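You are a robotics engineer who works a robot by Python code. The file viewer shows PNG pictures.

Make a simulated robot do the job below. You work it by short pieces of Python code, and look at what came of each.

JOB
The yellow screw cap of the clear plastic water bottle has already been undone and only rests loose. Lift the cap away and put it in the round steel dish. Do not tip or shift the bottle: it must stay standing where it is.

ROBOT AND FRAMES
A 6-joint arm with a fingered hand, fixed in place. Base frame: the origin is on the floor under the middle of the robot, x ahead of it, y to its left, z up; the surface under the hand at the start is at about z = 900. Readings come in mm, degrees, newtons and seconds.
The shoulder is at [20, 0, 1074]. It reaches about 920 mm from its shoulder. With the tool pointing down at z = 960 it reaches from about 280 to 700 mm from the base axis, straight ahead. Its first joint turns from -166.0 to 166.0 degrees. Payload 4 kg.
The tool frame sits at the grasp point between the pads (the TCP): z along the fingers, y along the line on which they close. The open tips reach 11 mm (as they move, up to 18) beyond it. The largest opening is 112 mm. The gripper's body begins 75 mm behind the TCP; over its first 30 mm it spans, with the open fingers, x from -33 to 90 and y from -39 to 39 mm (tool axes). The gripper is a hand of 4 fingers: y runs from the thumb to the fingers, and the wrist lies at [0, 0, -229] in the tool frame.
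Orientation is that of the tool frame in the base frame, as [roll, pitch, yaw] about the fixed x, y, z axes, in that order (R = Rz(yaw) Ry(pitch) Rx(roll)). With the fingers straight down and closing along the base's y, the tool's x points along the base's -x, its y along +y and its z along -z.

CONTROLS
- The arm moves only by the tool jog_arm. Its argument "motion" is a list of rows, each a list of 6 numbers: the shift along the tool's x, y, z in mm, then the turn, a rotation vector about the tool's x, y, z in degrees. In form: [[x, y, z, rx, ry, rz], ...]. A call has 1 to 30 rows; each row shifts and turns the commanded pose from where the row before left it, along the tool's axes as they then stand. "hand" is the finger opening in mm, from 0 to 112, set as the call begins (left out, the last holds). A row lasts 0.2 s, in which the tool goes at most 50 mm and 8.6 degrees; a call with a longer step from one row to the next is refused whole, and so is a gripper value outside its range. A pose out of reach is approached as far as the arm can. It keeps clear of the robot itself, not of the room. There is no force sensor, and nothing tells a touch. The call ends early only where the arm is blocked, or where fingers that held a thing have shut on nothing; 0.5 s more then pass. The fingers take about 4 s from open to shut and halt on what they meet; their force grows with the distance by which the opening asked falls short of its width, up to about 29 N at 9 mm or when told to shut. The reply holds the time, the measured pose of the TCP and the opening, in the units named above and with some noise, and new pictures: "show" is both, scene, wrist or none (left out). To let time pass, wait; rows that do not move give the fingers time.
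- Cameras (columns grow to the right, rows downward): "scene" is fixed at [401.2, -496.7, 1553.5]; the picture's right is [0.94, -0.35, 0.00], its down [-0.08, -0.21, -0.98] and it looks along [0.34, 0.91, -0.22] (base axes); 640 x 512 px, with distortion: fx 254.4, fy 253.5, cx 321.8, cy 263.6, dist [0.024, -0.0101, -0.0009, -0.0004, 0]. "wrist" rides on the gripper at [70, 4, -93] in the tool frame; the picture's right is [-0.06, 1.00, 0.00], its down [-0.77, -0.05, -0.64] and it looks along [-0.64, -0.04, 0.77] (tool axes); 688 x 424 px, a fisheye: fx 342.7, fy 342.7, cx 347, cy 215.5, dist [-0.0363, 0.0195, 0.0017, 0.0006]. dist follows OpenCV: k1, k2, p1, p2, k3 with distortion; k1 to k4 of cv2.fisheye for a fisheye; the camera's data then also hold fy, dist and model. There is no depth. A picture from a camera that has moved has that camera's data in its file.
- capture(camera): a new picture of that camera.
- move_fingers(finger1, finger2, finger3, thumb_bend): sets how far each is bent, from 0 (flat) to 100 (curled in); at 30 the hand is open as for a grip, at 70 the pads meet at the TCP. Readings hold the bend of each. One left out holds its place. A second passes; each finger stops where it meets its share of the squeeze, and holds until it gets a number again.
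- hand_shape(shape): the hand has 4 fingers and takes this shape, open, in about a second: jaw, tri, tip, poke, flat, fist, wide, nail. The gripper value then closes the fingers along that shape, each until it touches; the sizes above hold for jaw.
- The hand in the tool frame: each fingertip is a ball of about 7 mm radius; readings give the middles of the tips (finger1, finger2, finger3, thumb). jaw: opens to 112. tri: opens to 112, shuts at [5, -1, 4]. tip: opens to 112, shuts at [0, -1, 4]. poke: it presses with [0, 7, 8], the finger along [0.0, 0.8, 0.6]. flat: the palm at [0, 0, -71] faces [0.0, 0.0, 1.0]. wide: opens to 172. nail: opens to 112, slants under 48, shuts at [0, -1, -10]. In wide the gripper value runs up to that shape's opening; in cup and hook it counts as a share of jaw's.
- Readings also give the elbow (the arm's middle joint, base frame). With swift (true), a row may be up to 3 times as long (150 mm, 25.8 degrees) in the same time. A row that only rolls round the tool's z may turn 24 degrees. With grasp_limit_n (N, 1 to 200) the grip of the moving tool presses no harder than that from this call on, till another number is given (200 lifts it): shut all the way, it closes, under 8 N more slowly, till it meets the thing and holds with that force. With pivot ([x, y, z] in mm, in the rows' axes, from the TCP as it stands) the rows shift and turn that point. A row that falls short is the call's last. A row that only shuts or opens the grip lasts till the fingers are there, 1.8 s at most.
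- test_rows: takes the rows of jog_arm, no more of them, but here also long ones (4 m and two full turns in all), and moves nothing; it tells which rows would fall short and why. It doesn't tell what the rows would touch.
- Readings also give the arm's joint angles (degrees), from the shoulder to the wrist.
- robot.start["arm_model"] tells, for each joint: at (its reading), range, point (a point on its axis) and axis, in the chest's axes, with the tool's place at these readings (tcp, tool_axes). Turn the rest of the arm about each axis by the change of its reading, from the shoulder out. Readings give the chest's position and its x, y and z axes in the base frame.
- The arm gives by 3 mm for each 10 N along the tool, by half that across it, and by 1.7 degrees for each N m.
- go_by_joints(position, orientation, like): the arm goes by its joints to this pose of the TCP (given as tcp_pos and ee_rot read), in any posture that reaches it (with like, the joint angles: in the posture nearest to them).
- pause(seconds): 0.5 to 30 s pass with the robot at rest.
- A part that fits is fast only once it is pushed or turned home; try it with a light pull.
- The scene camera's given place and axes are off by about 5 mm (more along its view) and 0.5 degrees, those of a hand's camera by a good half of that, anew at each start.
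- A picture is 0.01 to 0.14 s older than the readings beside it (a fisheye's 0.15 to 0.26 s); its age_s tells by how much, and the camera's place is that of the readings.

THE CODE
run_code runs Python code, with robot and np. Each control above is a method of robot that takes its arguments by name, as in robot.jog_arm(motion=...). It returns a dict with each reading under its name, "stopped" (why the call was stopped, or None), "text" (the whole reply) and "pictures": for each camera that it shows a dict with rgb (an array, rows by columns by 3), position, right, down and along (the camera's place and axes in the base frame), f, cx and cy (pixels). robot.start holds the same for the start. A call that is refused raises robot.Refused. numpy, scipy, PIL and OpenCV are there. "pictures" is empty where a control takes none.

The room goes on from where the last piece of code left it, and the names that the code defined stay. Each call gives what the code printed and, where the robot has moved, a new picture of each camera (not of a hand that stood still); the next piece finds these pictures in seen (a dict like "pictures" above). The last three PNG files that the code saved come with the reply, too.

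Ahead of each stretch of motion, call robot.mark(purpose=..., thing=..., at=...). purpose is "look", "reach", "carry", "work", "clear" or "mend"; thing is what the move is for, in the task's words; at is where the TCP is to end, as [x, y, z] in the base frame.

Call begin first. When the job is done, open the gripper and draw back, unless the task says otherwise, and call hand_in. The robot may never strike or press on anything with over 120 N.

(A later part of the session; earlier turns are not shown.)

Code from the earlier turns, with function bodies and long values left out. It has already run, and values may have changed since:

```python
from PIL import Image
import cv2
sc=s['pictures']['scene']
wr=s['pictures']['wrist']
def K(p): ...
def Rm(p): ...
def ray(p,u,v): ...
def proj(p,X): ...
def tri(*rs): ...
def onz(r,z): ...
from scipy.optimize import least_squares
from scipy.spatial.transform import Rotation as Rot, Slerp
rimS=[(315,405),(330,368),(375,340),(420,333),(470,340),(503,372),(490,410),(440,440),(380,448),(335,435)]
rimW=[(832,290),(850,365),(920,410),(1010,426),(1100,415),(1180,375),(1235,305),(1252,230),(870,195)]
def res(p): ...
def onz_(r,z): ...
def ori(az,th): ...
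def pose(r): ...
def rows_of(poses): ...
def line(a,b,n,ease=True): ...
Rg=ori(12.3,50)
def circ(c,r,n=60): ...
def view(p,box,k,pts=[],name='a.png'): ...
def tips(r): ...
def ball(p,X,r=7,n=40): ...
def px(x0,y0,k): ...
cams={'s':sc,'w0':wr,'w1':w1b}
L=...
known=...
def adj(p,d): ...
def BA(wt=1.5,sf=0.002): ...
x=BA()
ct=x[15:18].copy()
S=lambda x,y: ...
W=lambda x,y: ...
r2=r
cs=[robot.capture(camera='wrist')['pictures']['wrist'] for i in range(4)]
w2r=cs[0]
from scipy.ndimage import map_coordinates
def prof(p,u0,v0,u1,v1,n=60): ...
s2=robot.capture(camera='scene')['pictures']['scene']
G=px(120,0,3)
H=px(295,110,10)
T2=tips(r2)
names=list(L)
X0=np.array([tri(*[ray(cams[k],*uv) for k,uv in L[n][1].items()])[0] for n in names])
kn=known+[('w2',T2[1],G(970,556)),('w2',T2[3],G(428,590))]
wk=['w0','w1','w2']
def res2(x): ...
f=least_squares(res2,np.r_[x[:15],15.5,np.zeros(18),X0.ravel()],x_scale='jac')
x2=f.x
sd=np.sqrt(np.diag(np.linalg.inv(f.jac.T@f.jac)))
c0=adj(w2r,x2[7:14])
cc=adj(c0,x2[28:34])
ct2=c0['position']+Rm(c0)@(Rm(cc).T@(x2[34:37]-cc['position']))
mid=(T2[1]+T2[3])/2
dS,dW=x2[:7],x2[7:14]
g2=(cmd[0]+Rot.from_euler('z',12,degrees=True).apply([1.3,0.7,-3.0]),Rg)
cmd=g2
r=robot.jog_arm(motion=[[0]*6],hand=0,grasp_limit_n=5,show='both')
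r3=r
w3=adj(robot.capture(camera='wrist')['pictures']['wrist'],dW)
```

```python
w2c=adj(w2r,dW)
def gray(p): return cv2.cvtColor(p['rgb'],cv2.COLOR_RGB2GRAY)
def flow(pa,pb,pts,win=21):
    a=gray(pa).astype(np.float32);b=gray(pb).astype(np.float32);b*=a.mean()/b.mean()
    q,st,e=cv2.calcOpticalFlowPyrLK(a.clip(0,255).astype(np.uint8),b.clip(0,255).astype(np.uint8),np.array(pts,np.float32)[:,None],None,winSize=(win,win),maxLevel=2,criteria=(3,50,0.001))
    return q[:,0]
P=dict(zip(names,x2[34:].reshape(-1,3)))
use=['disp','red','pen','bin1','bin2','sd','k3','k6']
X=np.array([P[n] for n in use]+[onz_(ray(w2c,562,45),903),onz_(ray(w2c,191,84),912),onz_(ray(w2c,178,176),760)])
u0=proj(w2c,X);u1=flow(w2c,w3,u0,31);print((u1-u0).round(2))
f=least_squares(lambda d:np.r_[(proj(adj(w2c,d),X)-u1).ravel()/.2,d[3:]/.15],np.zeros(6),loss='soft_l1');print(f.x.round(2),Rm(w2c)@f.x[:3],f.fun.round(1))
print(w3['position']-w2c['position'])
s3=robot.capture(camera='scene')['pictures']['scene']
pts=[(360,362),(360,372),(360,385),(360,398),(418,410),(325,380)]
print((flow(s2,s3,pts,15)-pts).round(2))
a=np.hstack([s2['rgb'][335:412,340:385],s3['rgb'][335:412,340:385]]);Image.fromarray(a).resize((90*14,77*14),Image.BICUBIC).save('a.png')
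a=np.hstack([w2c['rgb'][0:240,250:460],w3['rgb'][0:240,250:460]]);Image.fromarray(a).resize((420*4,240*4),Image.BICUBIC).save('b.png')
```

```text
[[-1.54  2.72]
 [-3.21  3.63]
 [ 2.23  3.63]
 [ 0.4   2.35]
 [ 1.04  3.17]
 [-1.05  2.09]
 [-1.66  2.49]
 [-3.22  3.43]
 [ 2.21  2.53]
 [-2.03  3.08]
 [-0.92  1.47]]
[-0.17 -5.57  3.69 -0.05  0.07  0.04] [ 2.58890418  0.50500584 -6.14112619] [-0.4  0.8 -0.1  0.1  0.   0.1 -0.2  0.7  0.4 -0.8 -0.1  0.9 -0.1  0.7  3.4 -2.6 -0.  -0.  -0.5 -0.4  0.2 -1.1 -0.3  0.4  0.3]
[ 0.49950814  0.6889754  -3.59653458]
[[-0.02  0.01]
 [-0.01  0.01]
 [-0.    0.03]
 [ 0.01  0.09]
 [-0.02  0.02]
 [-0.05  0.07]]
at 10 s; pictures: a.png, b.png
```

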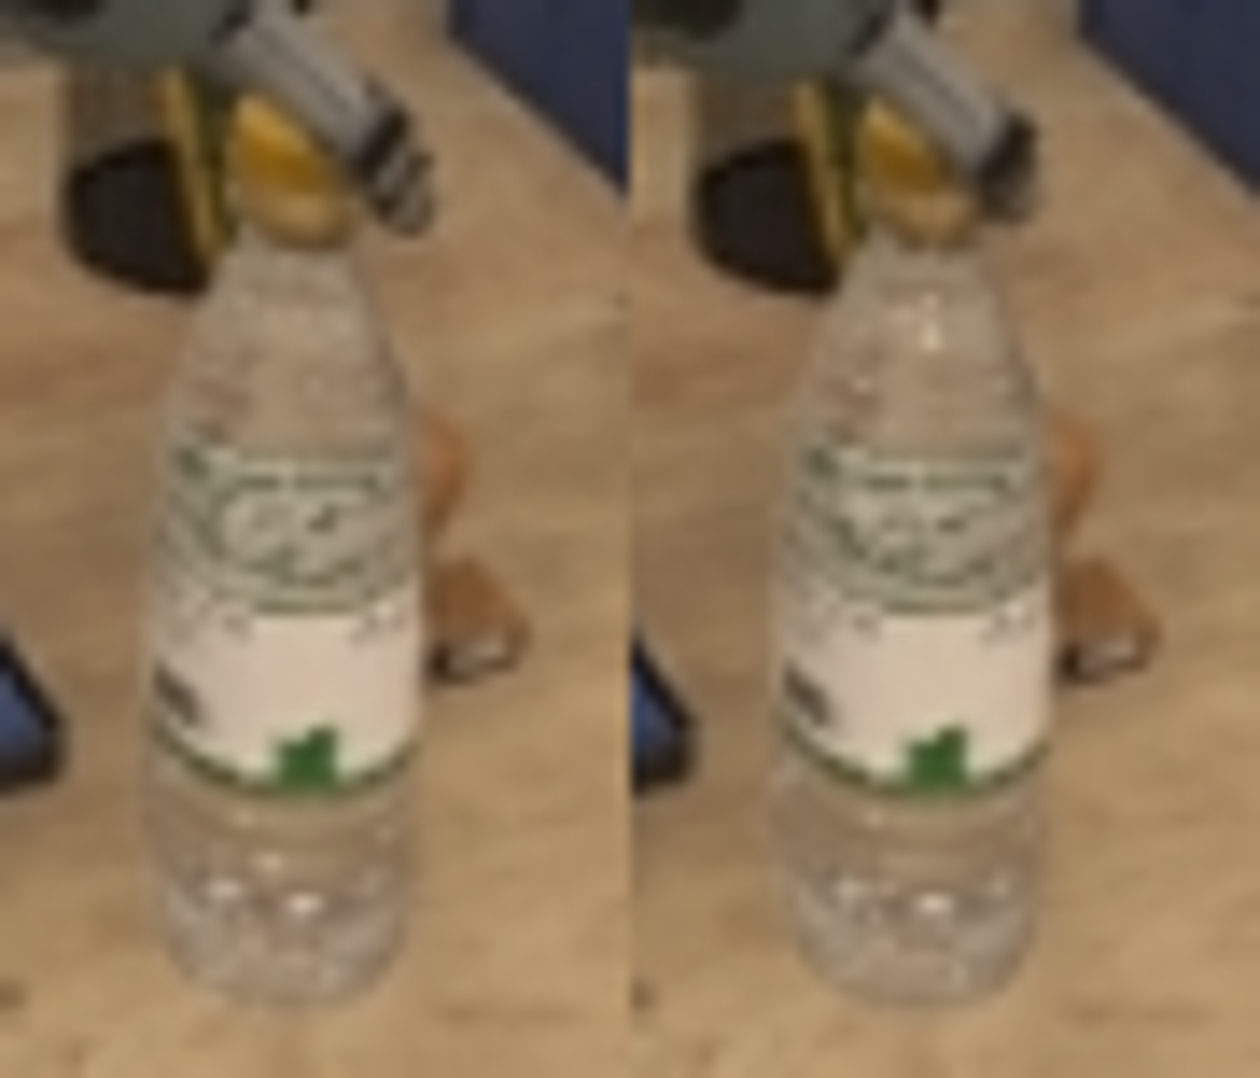

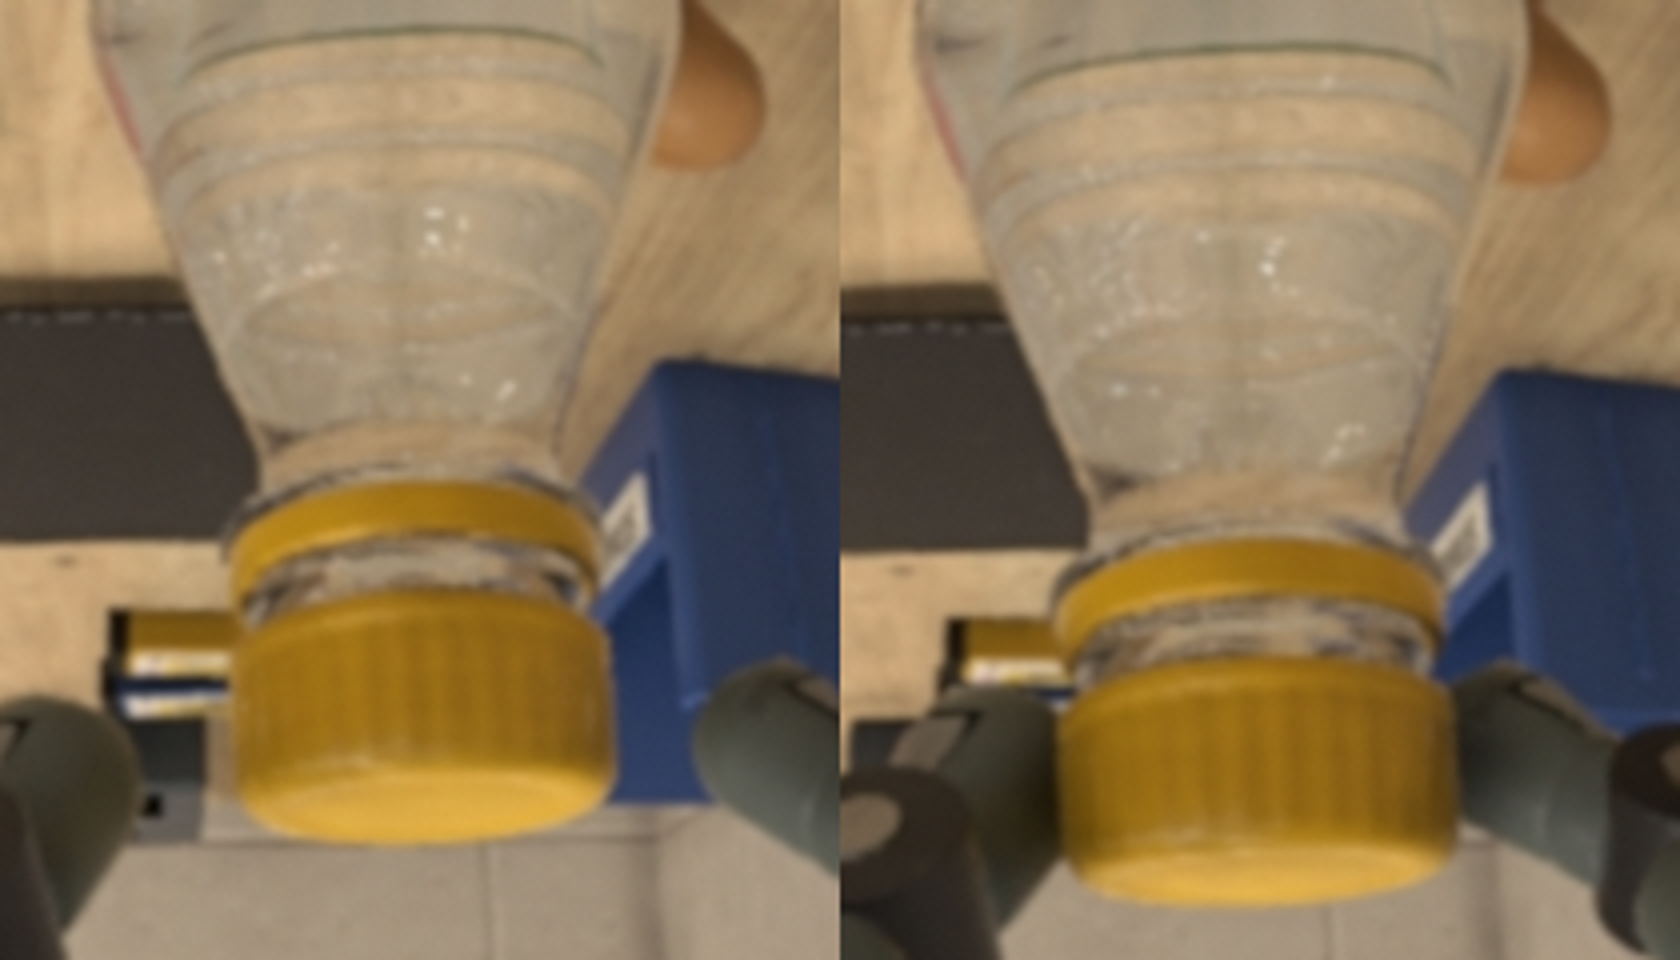

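```python
up=(cmd[0]+[0,0,30],Rg)
robot.mark(purpose='carry',thing='yellow screw cap',at=[float(v) for v in up[0].round(1)])
r=robot.move_fingers(finger1=48,finger3=48); print(r['text'])
ft=np.array(r['fingertips']); gap=ft[1,1]-ft[3,1]; print(gap)
if r['stopped'] is None and gap<44:
    r=robot.jog_arm(motion=rows_of(line(cmd,up,7)),show='both'); cmd=up; print(r['text'])
r4=r
w4=adj(robot.capture(camera='wrist')['pictures']['wrist'],dW)
view(w4,(240,40,470,270),5,[],'a.png')
s4=robot.capture(camera='scene')['pictures']['scene']; print((flow(s2,s4,pts,15)-pts).round(2))
```

```text
t: 10.6
tcp_pos: [782.3, 165.3, 1111.9]
ee_rot: [179.9, 40.0, -168.0]
width: 80.1
shape: fingers
bend: [19.0, 61.0, 26.0, 61.0]
fingertips: [[18.6, 70.5, 1.5], [0.1, 19.6, 5.0], [-19.8, 66.6, 2.1], [0.6, -22.7, 3.4]]
joint angles: [-12.1, 51.8, 0.0, 44.8, -0.1, 43.4, -89.8]
elbow: [341.5, 67.8, 1284.4]
chest position: [1.1, 0.4, 1073.5]
chest axes: [[1.0, 0.0, 0.0], [0.0, 1.0, 0.0], [0.0, 0.0, 1.0]]
42.3
t: 12.3
tcp_pos: [782.3, 163.8, 1143.5]
ee_rot: [179.9, 40.0, -168.0]
width: 82.6
shape: fingers
bend: [17.0, 61.0, 27.0, 60.0]
fingertips: [[18.5, 73.9, -1.3], [0.1, 19.6, 5.0], [-18.7, 65.8, 3.0], [0.3, -20.5, 3.0]]
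joint angles: [-12.1, 52.6, 0.0, 37.4, -0.1, 50.0, -89.8]
elbow: [343.5, 70.3, 1281.5]
joints allow a turn about the tool's z of: [260.0, -80.0]
chest position: [1.1, 0.4, 1073.5]
chest axes: [[1.0, 0.0, 0.0], [0.0, 1.0, 0.0], [0.0, 0.0, 1.0]]
[[ 1.87 -0.11]
 [ 2.21 -0.18]
 [ 1.46 -0.16]
 [ 1.67 -0.07]
 [-0.05 -0.01]
 [-0.    0.01]]
at 12 s; pictures: scene, wrist, a.png
```

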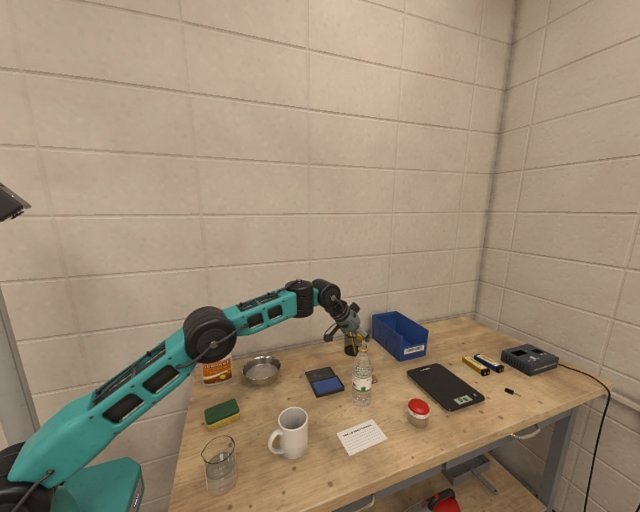

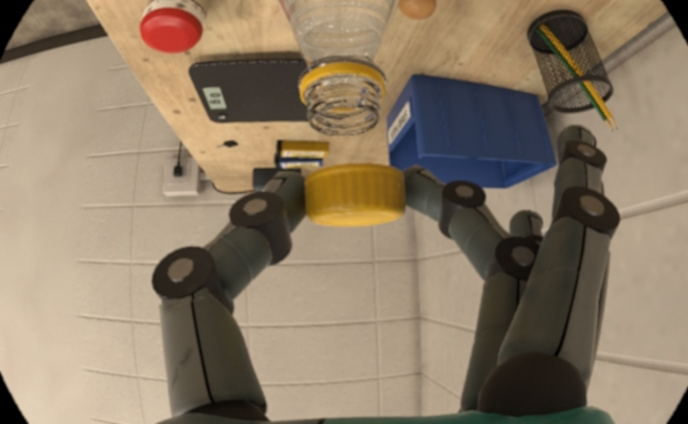

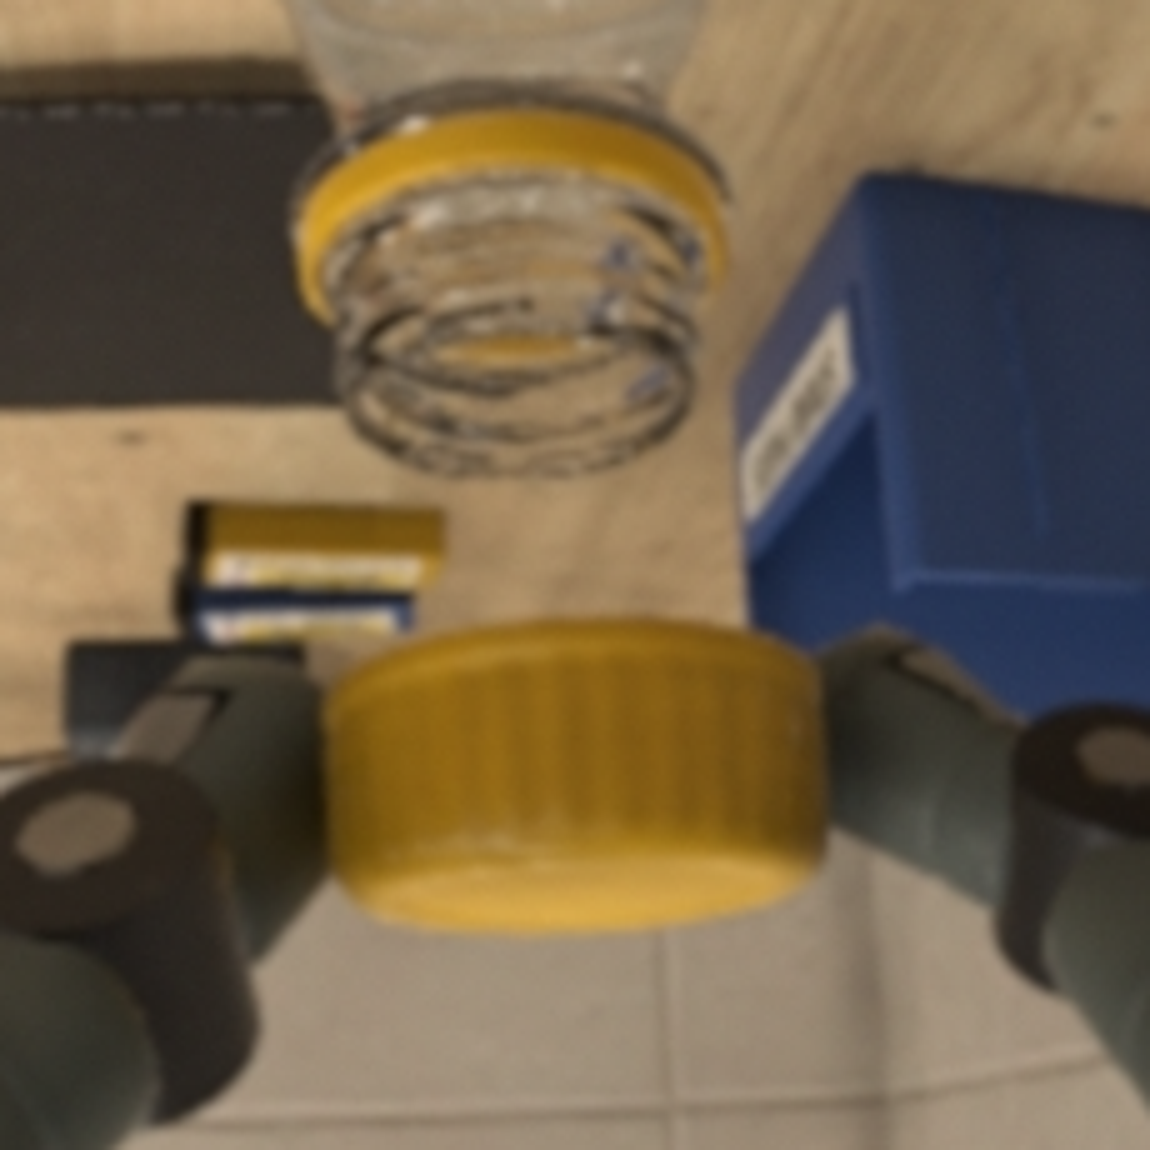

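```python
s5=robot.capture(camera='scene')['pictures']['scene']
for q in (r4['pictures']['scene'],s4,seen['scene'],s5): print((flow(s2,q,pts,15)-pts).round(2).tolist())
a=np.hstack([q['rgb'][330:412,340:385] for q in (sc,s3,r4['pictures']['scene'],s5)]);Image.fromarray(a).resize((180*10,82*10),Image.BICUBIC).save('a.png')
w5=adj(robot.capture(camera='wrist')['pictures']['wrist'],dW)
a=np.hstack([q['rgb'][0:240,250:460] for q in (r4['pictures']['wrist'],w4,w5)]);Image.fromarray(a).resize((630*3,240*3),Image.BICUBIC).save('b.png')
view(w5,(280,20,410,150),8,[(circ(ct2-[0,0,17],15.6),(255,0,0)),(circ(ct2-[0,0,21],15.6),(0,0,255))],'c.png')
```

```text
[[1.85, -0.1], [2.21, -0.16], [1.46, -0.16], [1.66, -0.07], [-0.04, 0.0], [0.08, -0.02]]
[[1.87, -0.11], [2.21, -0.18], [1.46, -0.16], [1.67, -0.07], [-0.05, -0.01], [-0.0, 0.01]]
[[1.86, -0.11], [2.2, -0.17], [1.46, -0.16], [1.66, -0.07], [-0.06, -0.01], [0.1, -0.01]]
[[1.87, -0.1], [2.22, -0.17], [1.46, -0.16], [1.66, -0.06], [-0.06, -0.01], [0.07, -0.0]]
at 12 s; pictures: a.png, b.png, c.png
```

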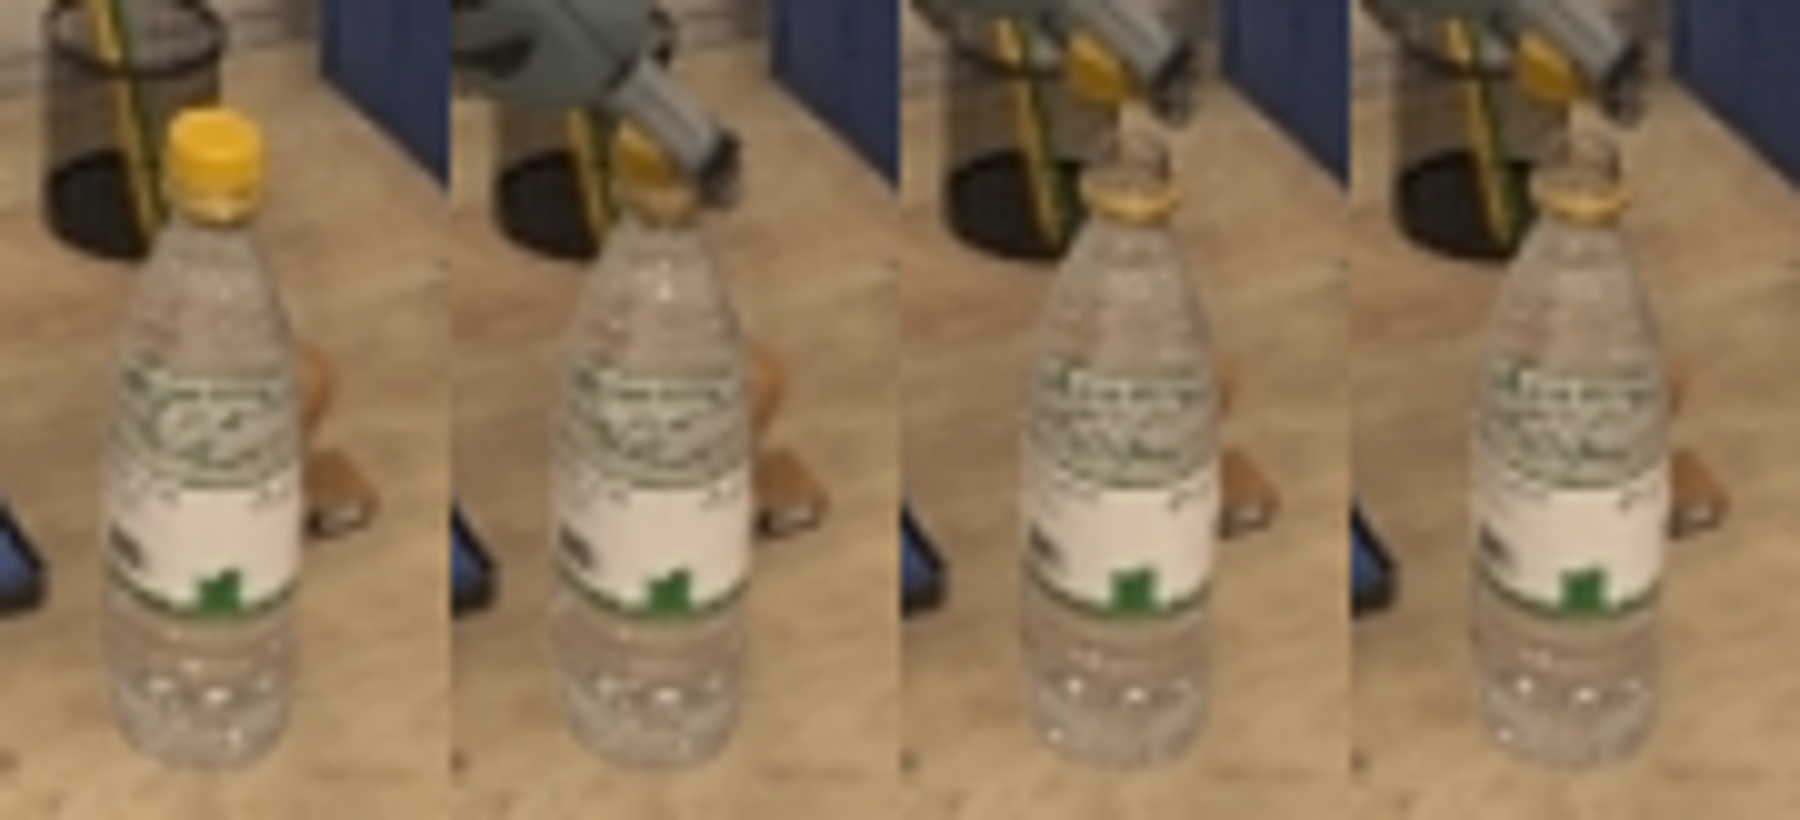

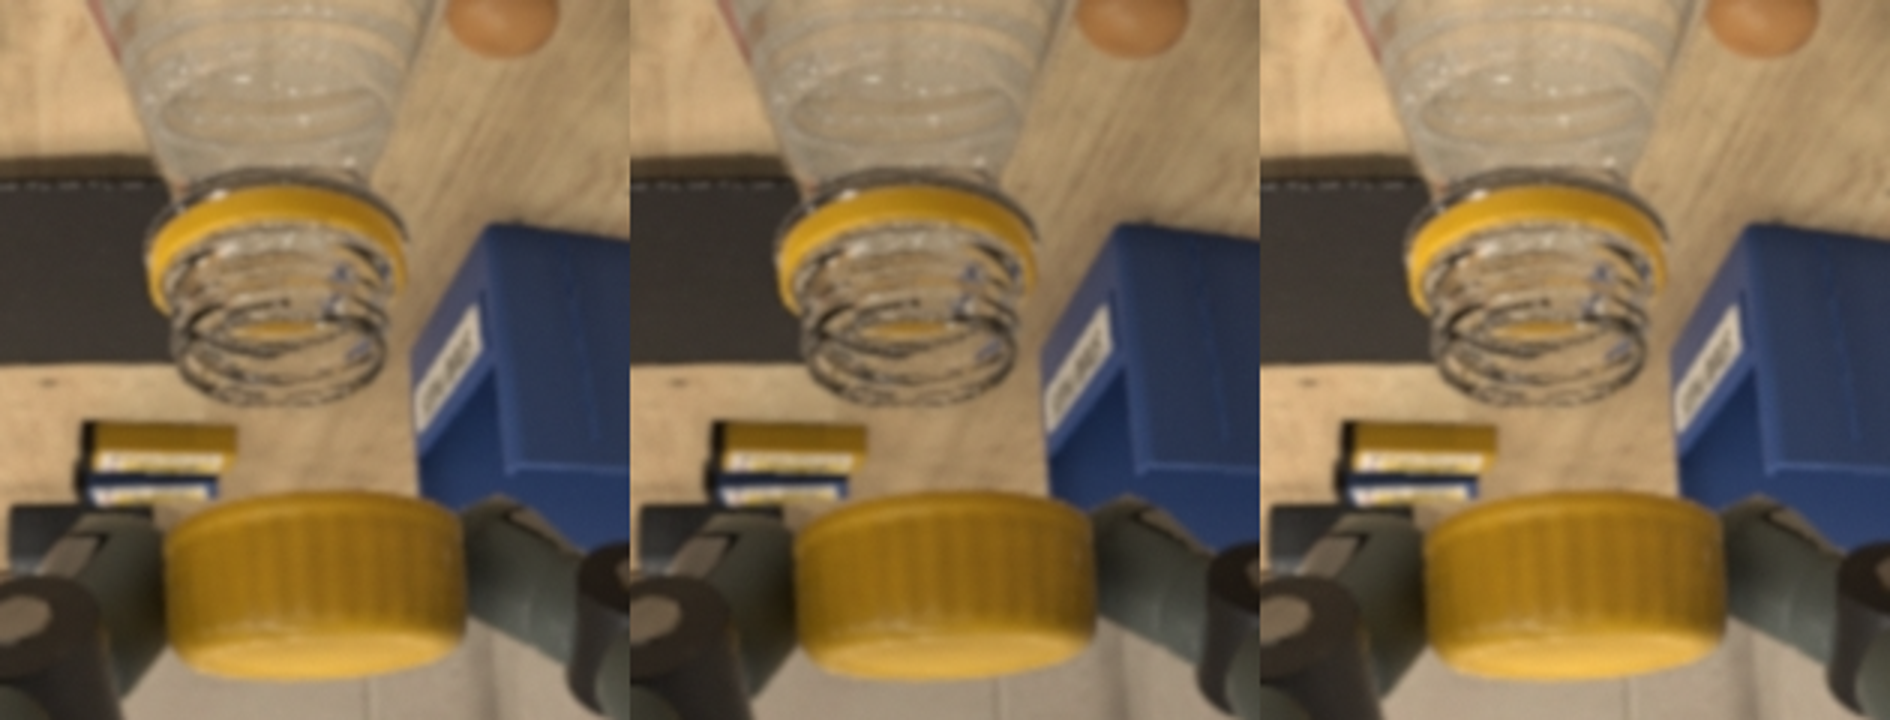

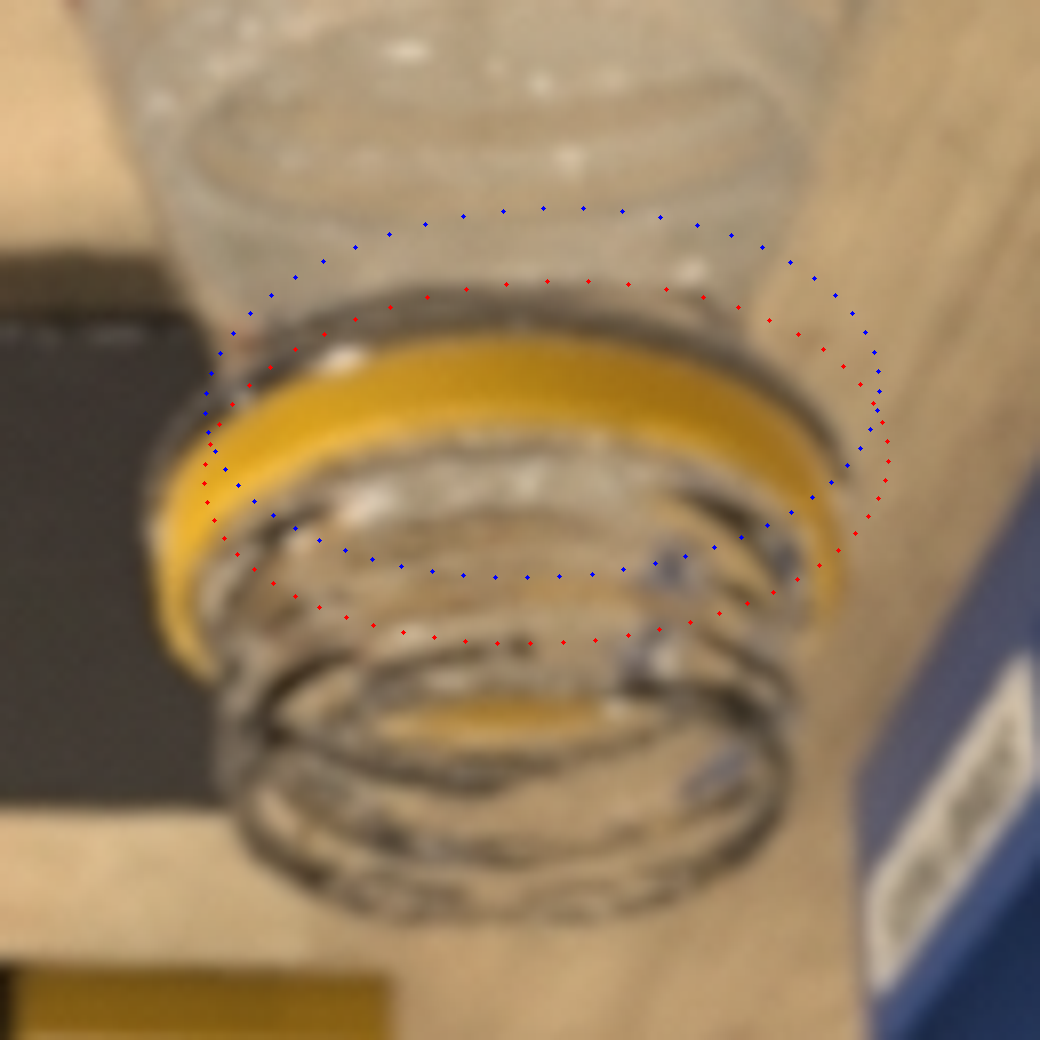

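```python
p4,R4=pose(r4)
o,d=ray(w5,353.7,217.5); ctop=o+d*107.5
capT=R4.inv().apply(ctop-[0,0,6.5]-p4); axT=R4.inv().apply([0,0,1]); print(capT,axT)
capbot=R4.inv().apply(circ(ctop-[0,0,13],15.5)-p4)
scc=adj(sc,dS);wrc=adj(adj(wr,dW),x2[16:22])
f=least_squares(res,[490,425,935,65]);print('rim',f.x); print('floor c',onz(W(1025,228),900),[onz(W(*a),900) for a in [(850,255),(1205,190),(1020,355)]])
print('spray',onz(S(120,475),898),onz(S(262,445),898),onz(S(190,450),898))
def oriR(az,th,roll): return Rot.from_rotvec(np.array([np.cos(np.radians(az)),np.sin(np.radians(az)),0])*roll,degrees=True)*ori(az,th)
for th in (60,65,70):
  for ro in (3,5,7):
    R=oriR(52,th,ro)
    print(th,ro,'cap',R.apply(capbot)[:,2].min().round(1),'thumb',(R.apply([0.3,-21.5,3.3])[2]-7.7).round(1),'f1',(R.apply([[19,38,5],[19,60,4.5],[19,72,0]])[:,2]-7).round(1),'cam',R.apply([70,4,-93]).round())
dish=np.array([490,417.5,900.])
Rd=oriR(52,67,5)
def bez(Ps,R0,R1,n):
    sl=Slerp([0,1],Rot.concatenate([R0,R1]));out=[]
    for i in range(n+1):
        u=i/n;u=u*u*(3-2*u)
        out.append(((1-u)**3*Ps[0]+3*u*(1-u)**2*Ps[1]+3*u*u*(1-u)*Ps[2]+u**3*Ps[3],sl(u)))
    return out
over=(dish+Rot.from_euler('z',52,degrees=True).apply([4,-10,65]),Rd)
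path=bez([cmd[0],cmd[0]+[-80,65,25],over[0]+[10,-10,150],over[0]],Rg,Rd,18)
rows=rows_of(path);print(over[0],np.linalg.norm(np.array(rows)[:,:3],axis=1).max())
print(robot.test_rows(motion=rows)['text'])
```

```text
[-1.56699477 -1.661497    1.28563368] [-0.64278761  0.001337   -0.76604328]
rim [486.77755222 417.71949392 934.19558143  74.22689066]
floor c [493.  417.3 900. ] [array([501.6, 354.1, 900. ]), array([479.5, 483.5, 900. ]), array([558.2, 422.4, 900. ])]
spray [273.6 436.5 898. ] [373.9 435.2 898. ] [321.8 448.5 898. ]
60 3 cap -9.6 thumb -11.8 f1 [-18.8 -17.2 -12.7] cam [-67. -83.  46.]
60 5 cap -9.8 thumb -12.6 f1 [-17.5 -15.1 -10.2] cam [-66. -84.  46.]
60 7 cap -10.1 thumb -13.3 f1 [-16.1 -13.   -7.7] cam [-65. -85.  46.]
65 3 cap -10.9 thumb -11.9 f1 [-17.6 -16.  -11.3] cam [-64. -80.  55.]
65 5 cap -11.1 thumb -12.7 f1 [-16.2 -13.8  -8.7] cam [-63. -81.  55.]
65 7 cap -11.3 thumb -13.4 f1 [-14.8 -11.7  -6.2] cam [-61. -83.  55.]
70 3 cap -12.2 thumb -12.0 f1 [-16.2 -14.6  -9.7] cam [-61. -76.  64.]
70 5 cap -12.3 thumb -12.8 f1 [-14.8 -12.5  -7.2] cam [-59. -78.  64.]
70 7 cap -12.5 thumb -13.5 f1 [-13.5 -10.3  -4.7] cam [-57. -79.  63.]
[500.34275344 414.49542826 965.        ] 42.26650304753089
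every row is in reach
fingertips at the last pose, as now bent (base frame): [[430.0, 446.0, 966.0], [485.0, 428.0, 963.0], [460.0, 469.0, 977.0], [517.0, 403.0, 962.0]]
at 12 s; pictures: scene, wrist
```

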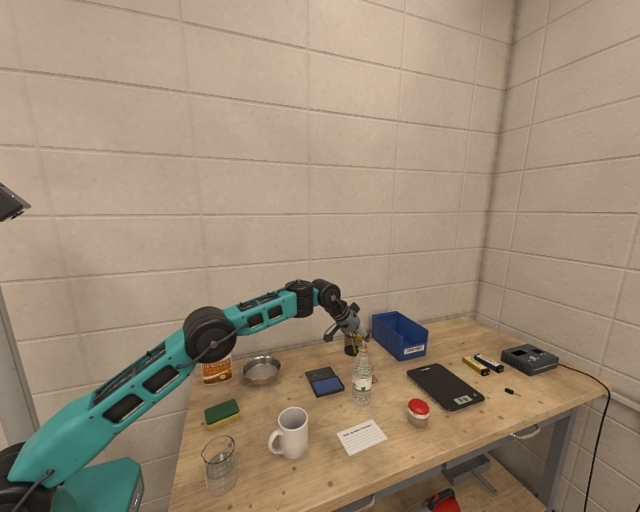

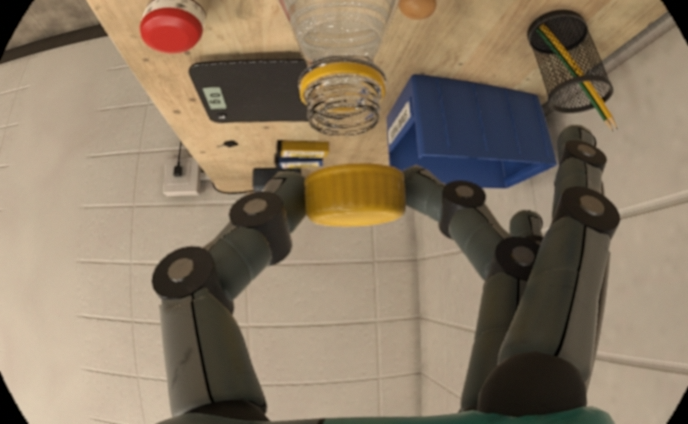

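```python
Rd=oriR(52,69,4)
over=(dish+Rot.from_euler('z',52,degrees=True).apply([6,-16,65]),Rd)
path=bez([cmd[0],cmd[0]+[-80,65,25],over[0]+[10,-10,150],over[0]],Rg,Rd,19)
robot.mark(purpose='carry',thing='yellow screw cap',at=[float(over[0][0].round()),float(over[0][1].round()),912.])
r=robot.jog_arm(motion=rows_of(path),show='both'); cmd=over; r6=r; print(r['text'],over[0])
w6r=robot.capture(camera='wrist')['pictures']['wrist'];w6=adj(w6r,dW)
s6=adj(robot.capture(camera='scene')['pictures']['scene'],dS)
view(w6,(60,0,660,330),3,[(circ([487,417.7,934.2],74.2,120),(255,0,0)),(circ([490,417.5,900],64,120),(0,0,255))],'a.png')
view(s6,(180,270,320,410),8,[],'b.png')
```

```text
t: 16.4
tcp_pos: [505.0, 412.4, 967.5]
ee_rot: [175.7, 21.2, -129.7]
width: 82.6
shape: fingers
bend: [17.0, 61.0, 27.0, 60.0]
fingertips: [[18.5, 73.9, -1.3], [0.1, 19.6, 5.0], [-18.7, 65.8, 3.0], [0.3, -20.5, 3.0]]
joint angles: [-35.6, 43.9, 0.0, 82.8, -11.3, 33.2, -97.6]
elbow: [261.4, 170.0, 1329.6]
joints allow a turn about the tool's z of: [270.0, -70.0]
chest position: [1.1, 0.4, 1073.5]
chest axes: [[1.0, 0.0, 0.0], [0.0, 1.0, 0.0], [0.0, 0.0, 1.0]] [506.30214091 412.37748092 965.        ]
at 16 s; pictures: scene, wrist, a.png, b.png
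```

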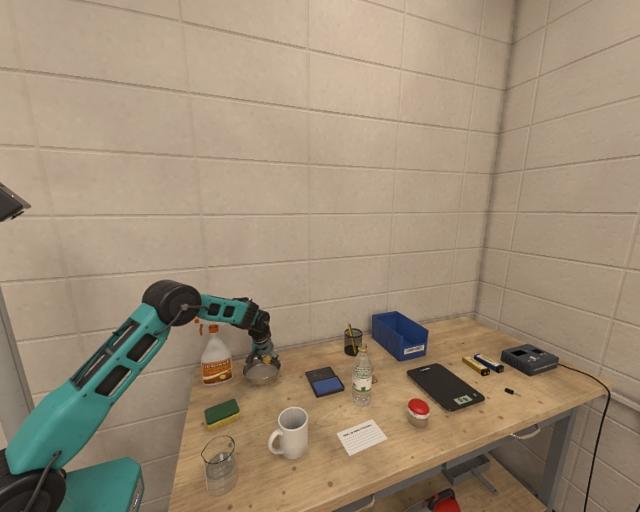

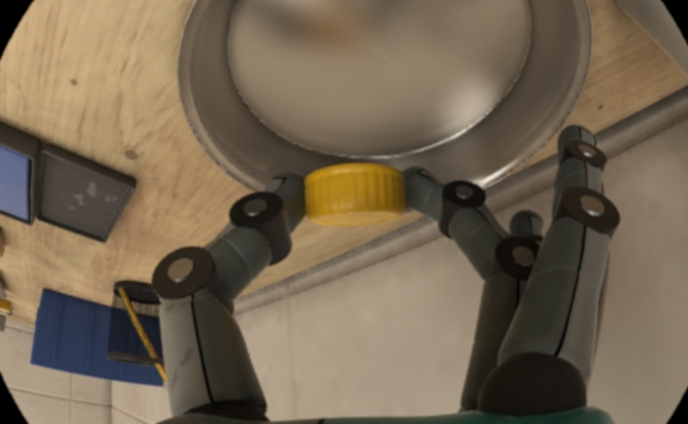

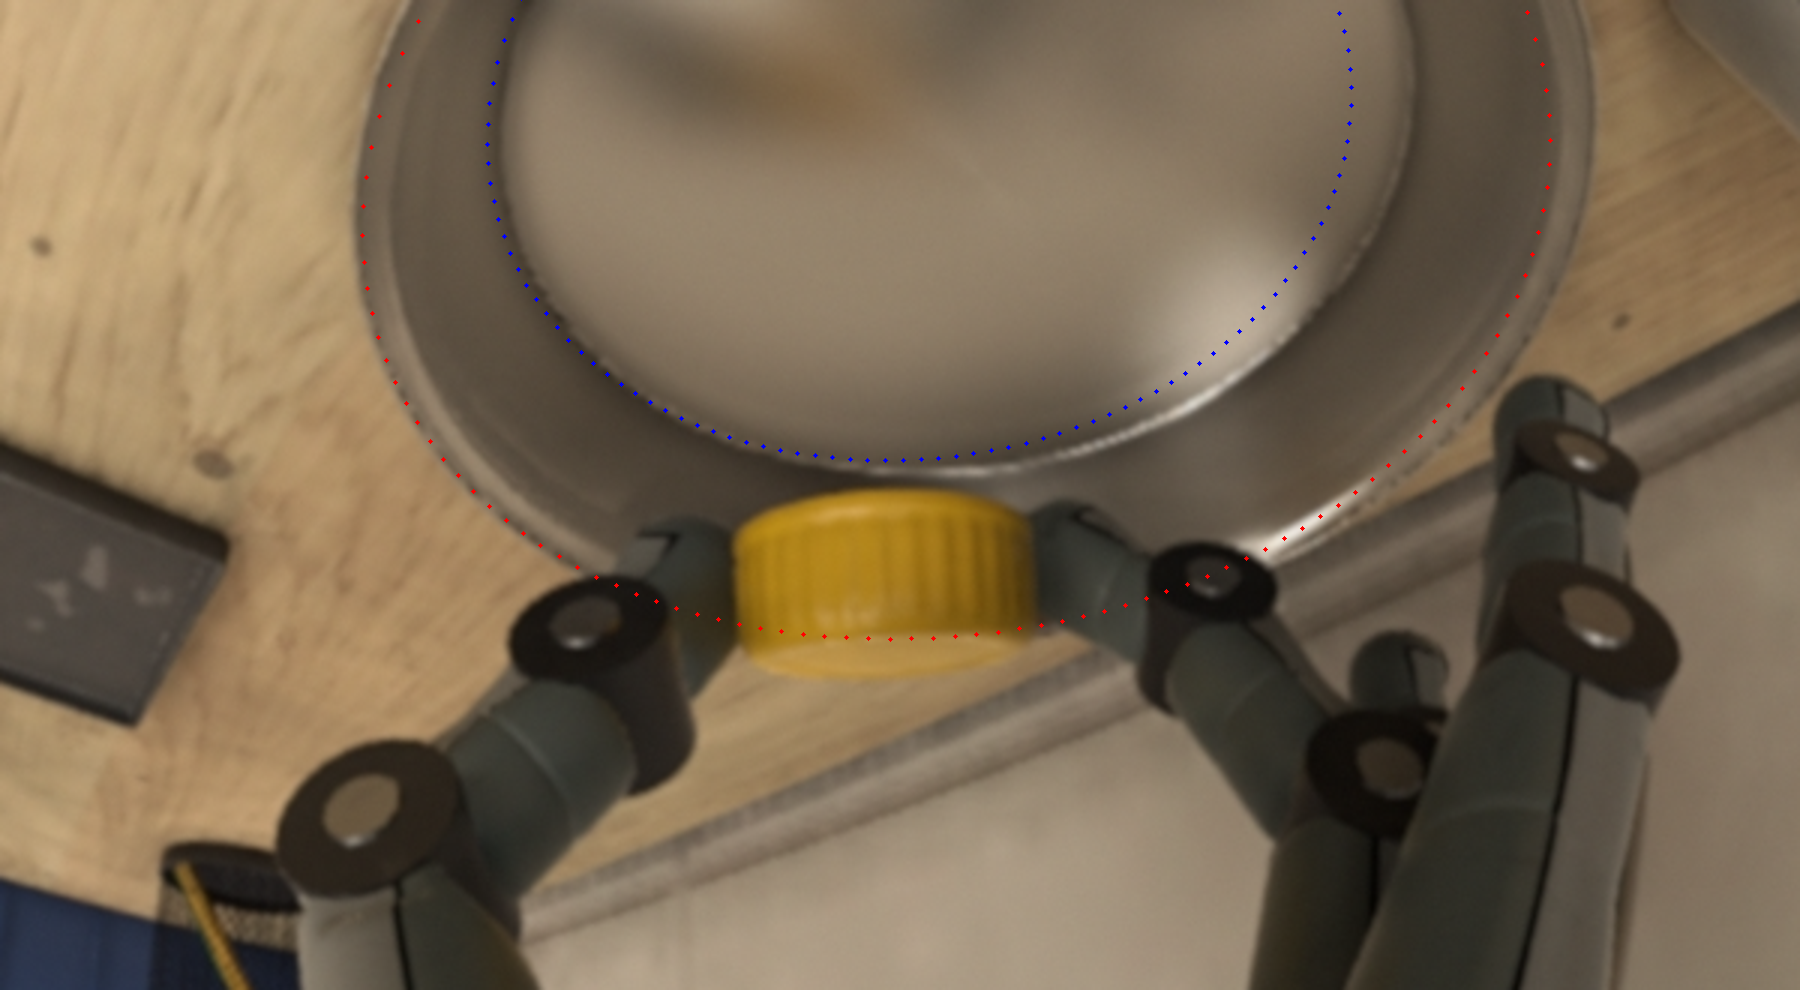

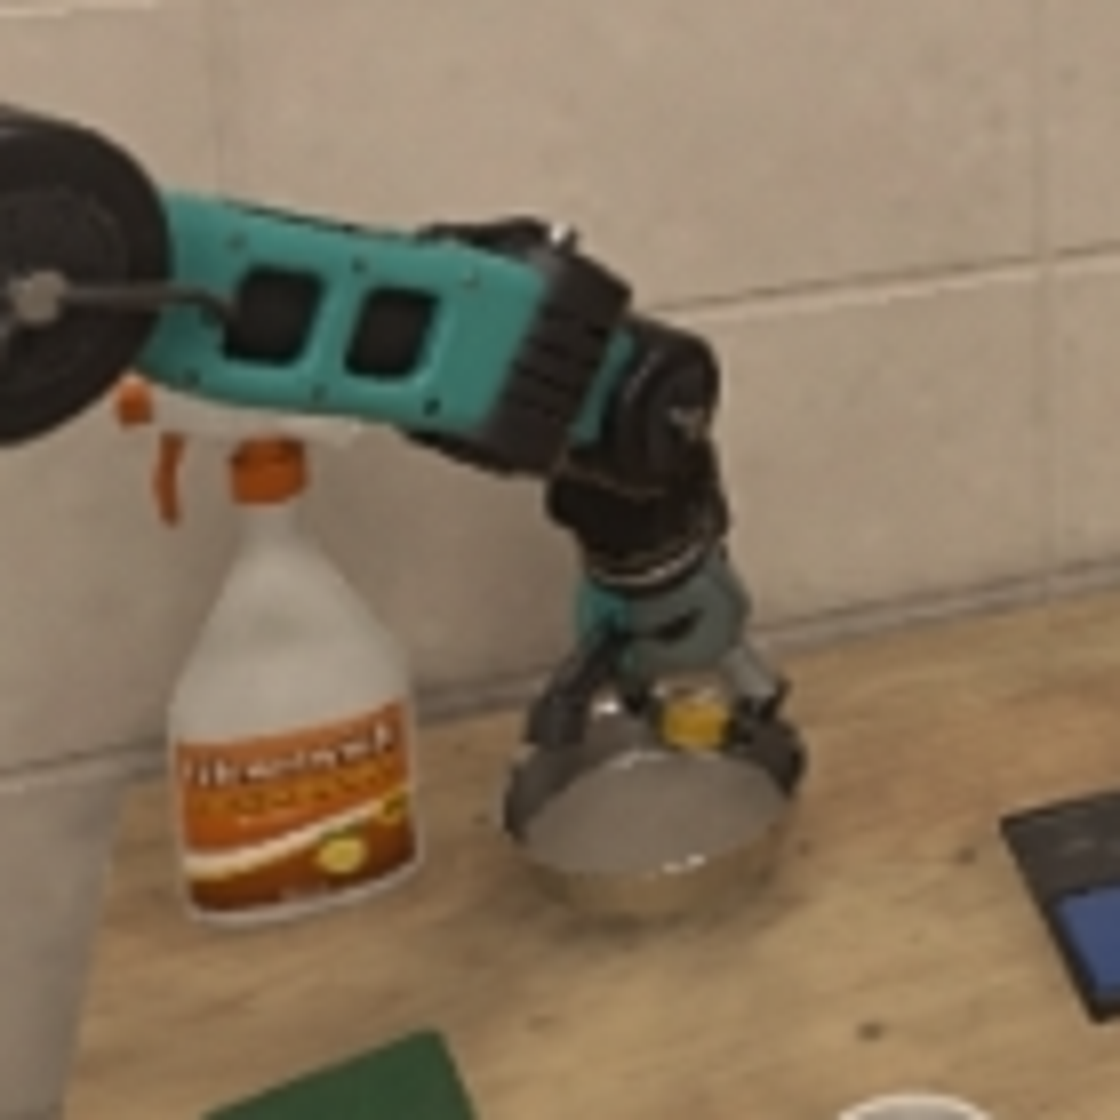

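```python
J=px(60,0,3)
rim6=[(402,0),(366,100),(353,200),(365,320),(410,440),(490,525),(570,575),(1330,535),(1430,462),(1540,320),(1585,200),(1595,100),(1580,0)]
rin6=[(440,0),(402,100),(390,200),(402,320),(450,430),(520,505),(1500,290),(1548,170),(1552,70)]
fl6=[(528,0),(502,130),(520,250),(590,358),(700,428),(850,466),(1000,470),(1150,425),(1280,340),(1370,230),(1412,100),(1402,0)]
flW=[(850,255),(1205,190),(1020,355),(900,322),(1130,310)]
print(tri(S(545,544),W(590,368),ray(w6,*J(41,246))),tri(S(603,435),W(845,472),ray(w6,*J(214,464))),P['k7'],P['k8'])
def resd(p):
    w=adj(w6,p[6:12]); r=list(p[6:12]/[1,1,1,.15,.15,.15])
    def rr(ra,z,R,s): return (np.linalg.norm(onz_(ra,z)[:2]-p[:2])-R)/s
    r+=[rr(S(*a),p[2],p[3],3) for a in rimS]+[rr(W(*a),p[2],p[3],2) for a in rimW]+[rr(ray(w,*J(*a)),p[2],p[3],.5) for a in rim6]
    r+=[rr(W(*a),p[4],p[5],2) for a in flW]+[rr(ray(w,*J(*a)),p[4],p[5],.7) for a in fl6]
    r+=list((proj(w,P['k7'])[0]-J(41,246))/2)+list((proj(w,P['k8'])[0]-J(214,464))/2)
    return np.array(r)
f=least_squares(resd,np.r_[488,419,935,76,900,66,np.zeros(6)]);D=f.x;print(D.round(1),f.cost)
w=adj(w6,D[6:]);print('rim inner',[np.linalg.norm(onz_(ray(w,*J(*a)),D[2])[:2]-D[:2]).round(1) for a in rin6],'pose corr',Rm(w6)@D[6:9])
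p6,R6=pose(r6)
def ontx(uv,xx):
    o,d=ray(w6,*uv);o=R6.inv().apply(o-p6);d=R6.inv().apply(d);return (o+d*(xx-o[0])/d[0]).round(1)
for n,a,xx in [('th dist',(585,625),9),('th dist out',(510,640),9),('th mid',(362,808),10),('th mid out',(278,840),10),('f1 tip',(1552,435),19),('f1 dist',(1577,452),27),('f1 dist out',(1640,480),27),('f1 mid',(1597,615),28),('f1 mid out',(1680,655),28),('f3 tip',(1400,680),-19),('f2 tip',(1070,562),0),('th tip',(692,582),0)]: print(n,ontx(J(*a),xx))
```

```text
(array([572.2, 281.2, 887.5]), [14.3, 24.5, 33.8]) (array([626.9, 358.3, 895. ]), [0.1, 0.4, 0.5]) [556.65166833 257.66683492 896.92895413] [625.76244296 357.13726344 896.84300127]
[475.  409.1 940.6  78.2 908.2  67.    2.7  -2.1 -16.1   0.2  -1.3   1. ] 1156.8398181866962
rim inner [np.float64(76.0), np.float64(75.2), np.float64(74.2), np.float64(73.5), np.float64(73.0), np.float64(72.0), np.float64(67.5), np.float64(71.4), np.float64(73.2)] pose corr [-11.63901719  -9.85275297   6.21532102]
th dist [  9.  -28.  -11.5]
th dist out [  9.  -35.4 -13.2]
th mid [ 10.  -42.8 -35.5]
th mid out [ 10.  -50.  -39.2]
f1 tip [19.  76.9  3. ]
f1 dist [ 27.   65.4 -15.1]
f1 dist out [ 27.   70.3 -19.8]
f1 mid [ 28.   50.4 -39.8]
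f1 mid out [ 28.   55.6 -44.4]
f3 tip [-19.  67.   5.]
f2 tip [ 0.  20.8  7.2]
th tip [  0.  -21.6   6.9]
at 16 s; pictures: none, as the robot has not moved
```

```python
k11=onz_(W(724,421),896.9); print(k11,onz(ray(w6,*J(41,246)),896.9),tri(W(724,421),ray(w6,*J(41,246))))
def resd(p):
    w=adj(w6,p[6:12]); r=list(p[6:12]/[1.3,1.3,1.3,.2,.2,.2])
    def rr(ra,z,R,s): return (np.linalg.norm(onz_(ra,z)[:2]-p[:2])-R)/s
    r+=[rr(S(*a),p[2],p[3],3) for a in rimS]+[rr(W(*a),p[2],p[3],2) for a in rimW]+[rr(ray(w,*J(*a)),p[2],p[3],.5) for a in rim6]
    r+=[rr(W(*a),p[4],p[5],2) for a in flW]+[rr(ray(w,*J(*a)),p[4],p[5],.7) for a in fl6]
    r+=list((proj(w,k11)[0]-J(41,246))/2)+list((proj(w,P['k8'])[0]-J(214,464))/2)
    return np.array(r)
f=least_squares(resd,np.r_[488,419,935,76,900,66,np.zeros(6)]);D=f.x;print(D.round(1),f.cost)
w=adj(w6,D[6:]);print('rim inner',[float(np.linalg.norm(onz_(ray(w,*J(*a)),D[2])[:2]-D[:2]).round(1)) for a in rin6],'pose corr',Rm(w6)@D[6:9])
tcp_true=w['position']+Rm(w)@(Rm(w6).T@(p6-w6['position']));print('tcp',tcp_true,p6,cmd[0])
parts={'th':([0,-21.6,5],7.7),'th open':([0,-29,5],7.7),'thd':([0,-34,-13],9),'thm':([0,-46,-38],10),'f1':([19,76,2],7),'f1d':([19,66,-15],9),'f1m':([19,51,-40],10),'f3':([-19,67,4],7),'f3d':([-19,60,-14],9),'f2':([0,20.5,6],7)}
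def clear(R,off,z):
    p=np.r_[D[:2],z]+Rot.from_euler('z',52,degrees=True).apply(off)
    o={}
    for n,(c,rad) in parts.items():
        X=p+R.apply(c);h=X[2]-D[4];Rw=D[5]+(D[3]-4-D[5])*min(1,h/(D[2]-D[4]))
        o[n]=(round(float(Rw-np.linalg.norm(X[:2]-D[:2])-rad),1),round(float(h-rad),1))
    return o
for oy in (-18,-21,-24): print(oy,clear(Rd,[0,oy,0],D[4]+14))
```

```text
[589.39757641 308.35669698 896.9       ] [588.4 309.4 896.9] (array([592.8, 308.5, 893.3]), [0.4, 0.4])
[484.9 416.  936.8  75.  906.6  63.8  -1.3  -0.8   1.5  -0.   -0.1   0.1] 23.56906699605472
rim inner [72.2, 71.5, 70.6, 70.1, 70.0, 69.4, 64.8, 68.3, 69.9] pose corr [ 1.48740176 -0.05083553 -1.5567506 ]
tcp [506.5904272  412.25209829 965.94832592] [505.  412.4 967.5] [506.30214091 412.37748092 965.        ]
-18 {'th': (18.8, 0.1), 'th open': (11.3, -0.4), 'thd': (7.5, 14.7), 'thm': (-6.7, 36.2), 'f1': (-1.5, 3.6), 'f1d': (8.3, 16.8), 'f1m': (16.6, 38.0), 'f3': (9.8, 14.7), 'f3d': (19.6, 29.0), 'f2': (55.6, 2.8)}
-21 {'th': (15.8, 0.1), 'th open': (8.3, -0.4), 'thd': (4.6, 14.7), 'thm': (-9.6, 36.2), 'f1': (1.4, 3.6), 'f1d': (11.0, 16.8), 'f1m': (18.6, 38.0), 'f3': (12.5, 14.7), 'f3d': (22.5, 29.0), 'f2': (57.0, 2.8)}
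-24 {'th': (12.8, 0.1), 'th open': (5.3, -0.4), 'thd': (1.6, 14.7), 'thm': (-12.6, 36.2), 'f1': (4.3, 3.6), 'f1d': (13.6, 16.8), 'f1m': (20.5, 38.0), 'f3': (15.3, 14.7), 'f3d': (25.3, 29.0), 'f2': (55.4, 2.8)}
at 16 s; pictures: none, as the robot has not moved
```

```python
robot.mark(purpose='carry',thing='yellow screw cap',at=[493.,414.,921.])
r=robot.move_fingers(finger1=44,finger3=44); r7=r; print(r['text'])
```

```text
t: 17.4
tcp_pos: [505.1, 412.4, 967.7]
ee_rot: [175.7, 21.2, -129.7]
width: 77.5
shape: fingers
bend: [23.0, 61.0, 33.0, 60.0]
fingertips: [[18.9, 69.0, 2.0], [0.1, 19.6, 5.0], [-18.9, 59.3, 5.0], [0.3, -20.5, 3.0]]
joint angles: [-35.6, 43.8, 0.0, 82.9, -11.3, 33.2, -97.6]
elbow: [262.8, 172.5, 1332.1]
chest position: [1.1, 0.4, 1073.5]
chest axes: [[1.0, 0.0, 0.0], [0.0, 1.0, 0.0], [0.0, 0.0, 1.0]]
at 17 s; pictures: scene, wrist
```

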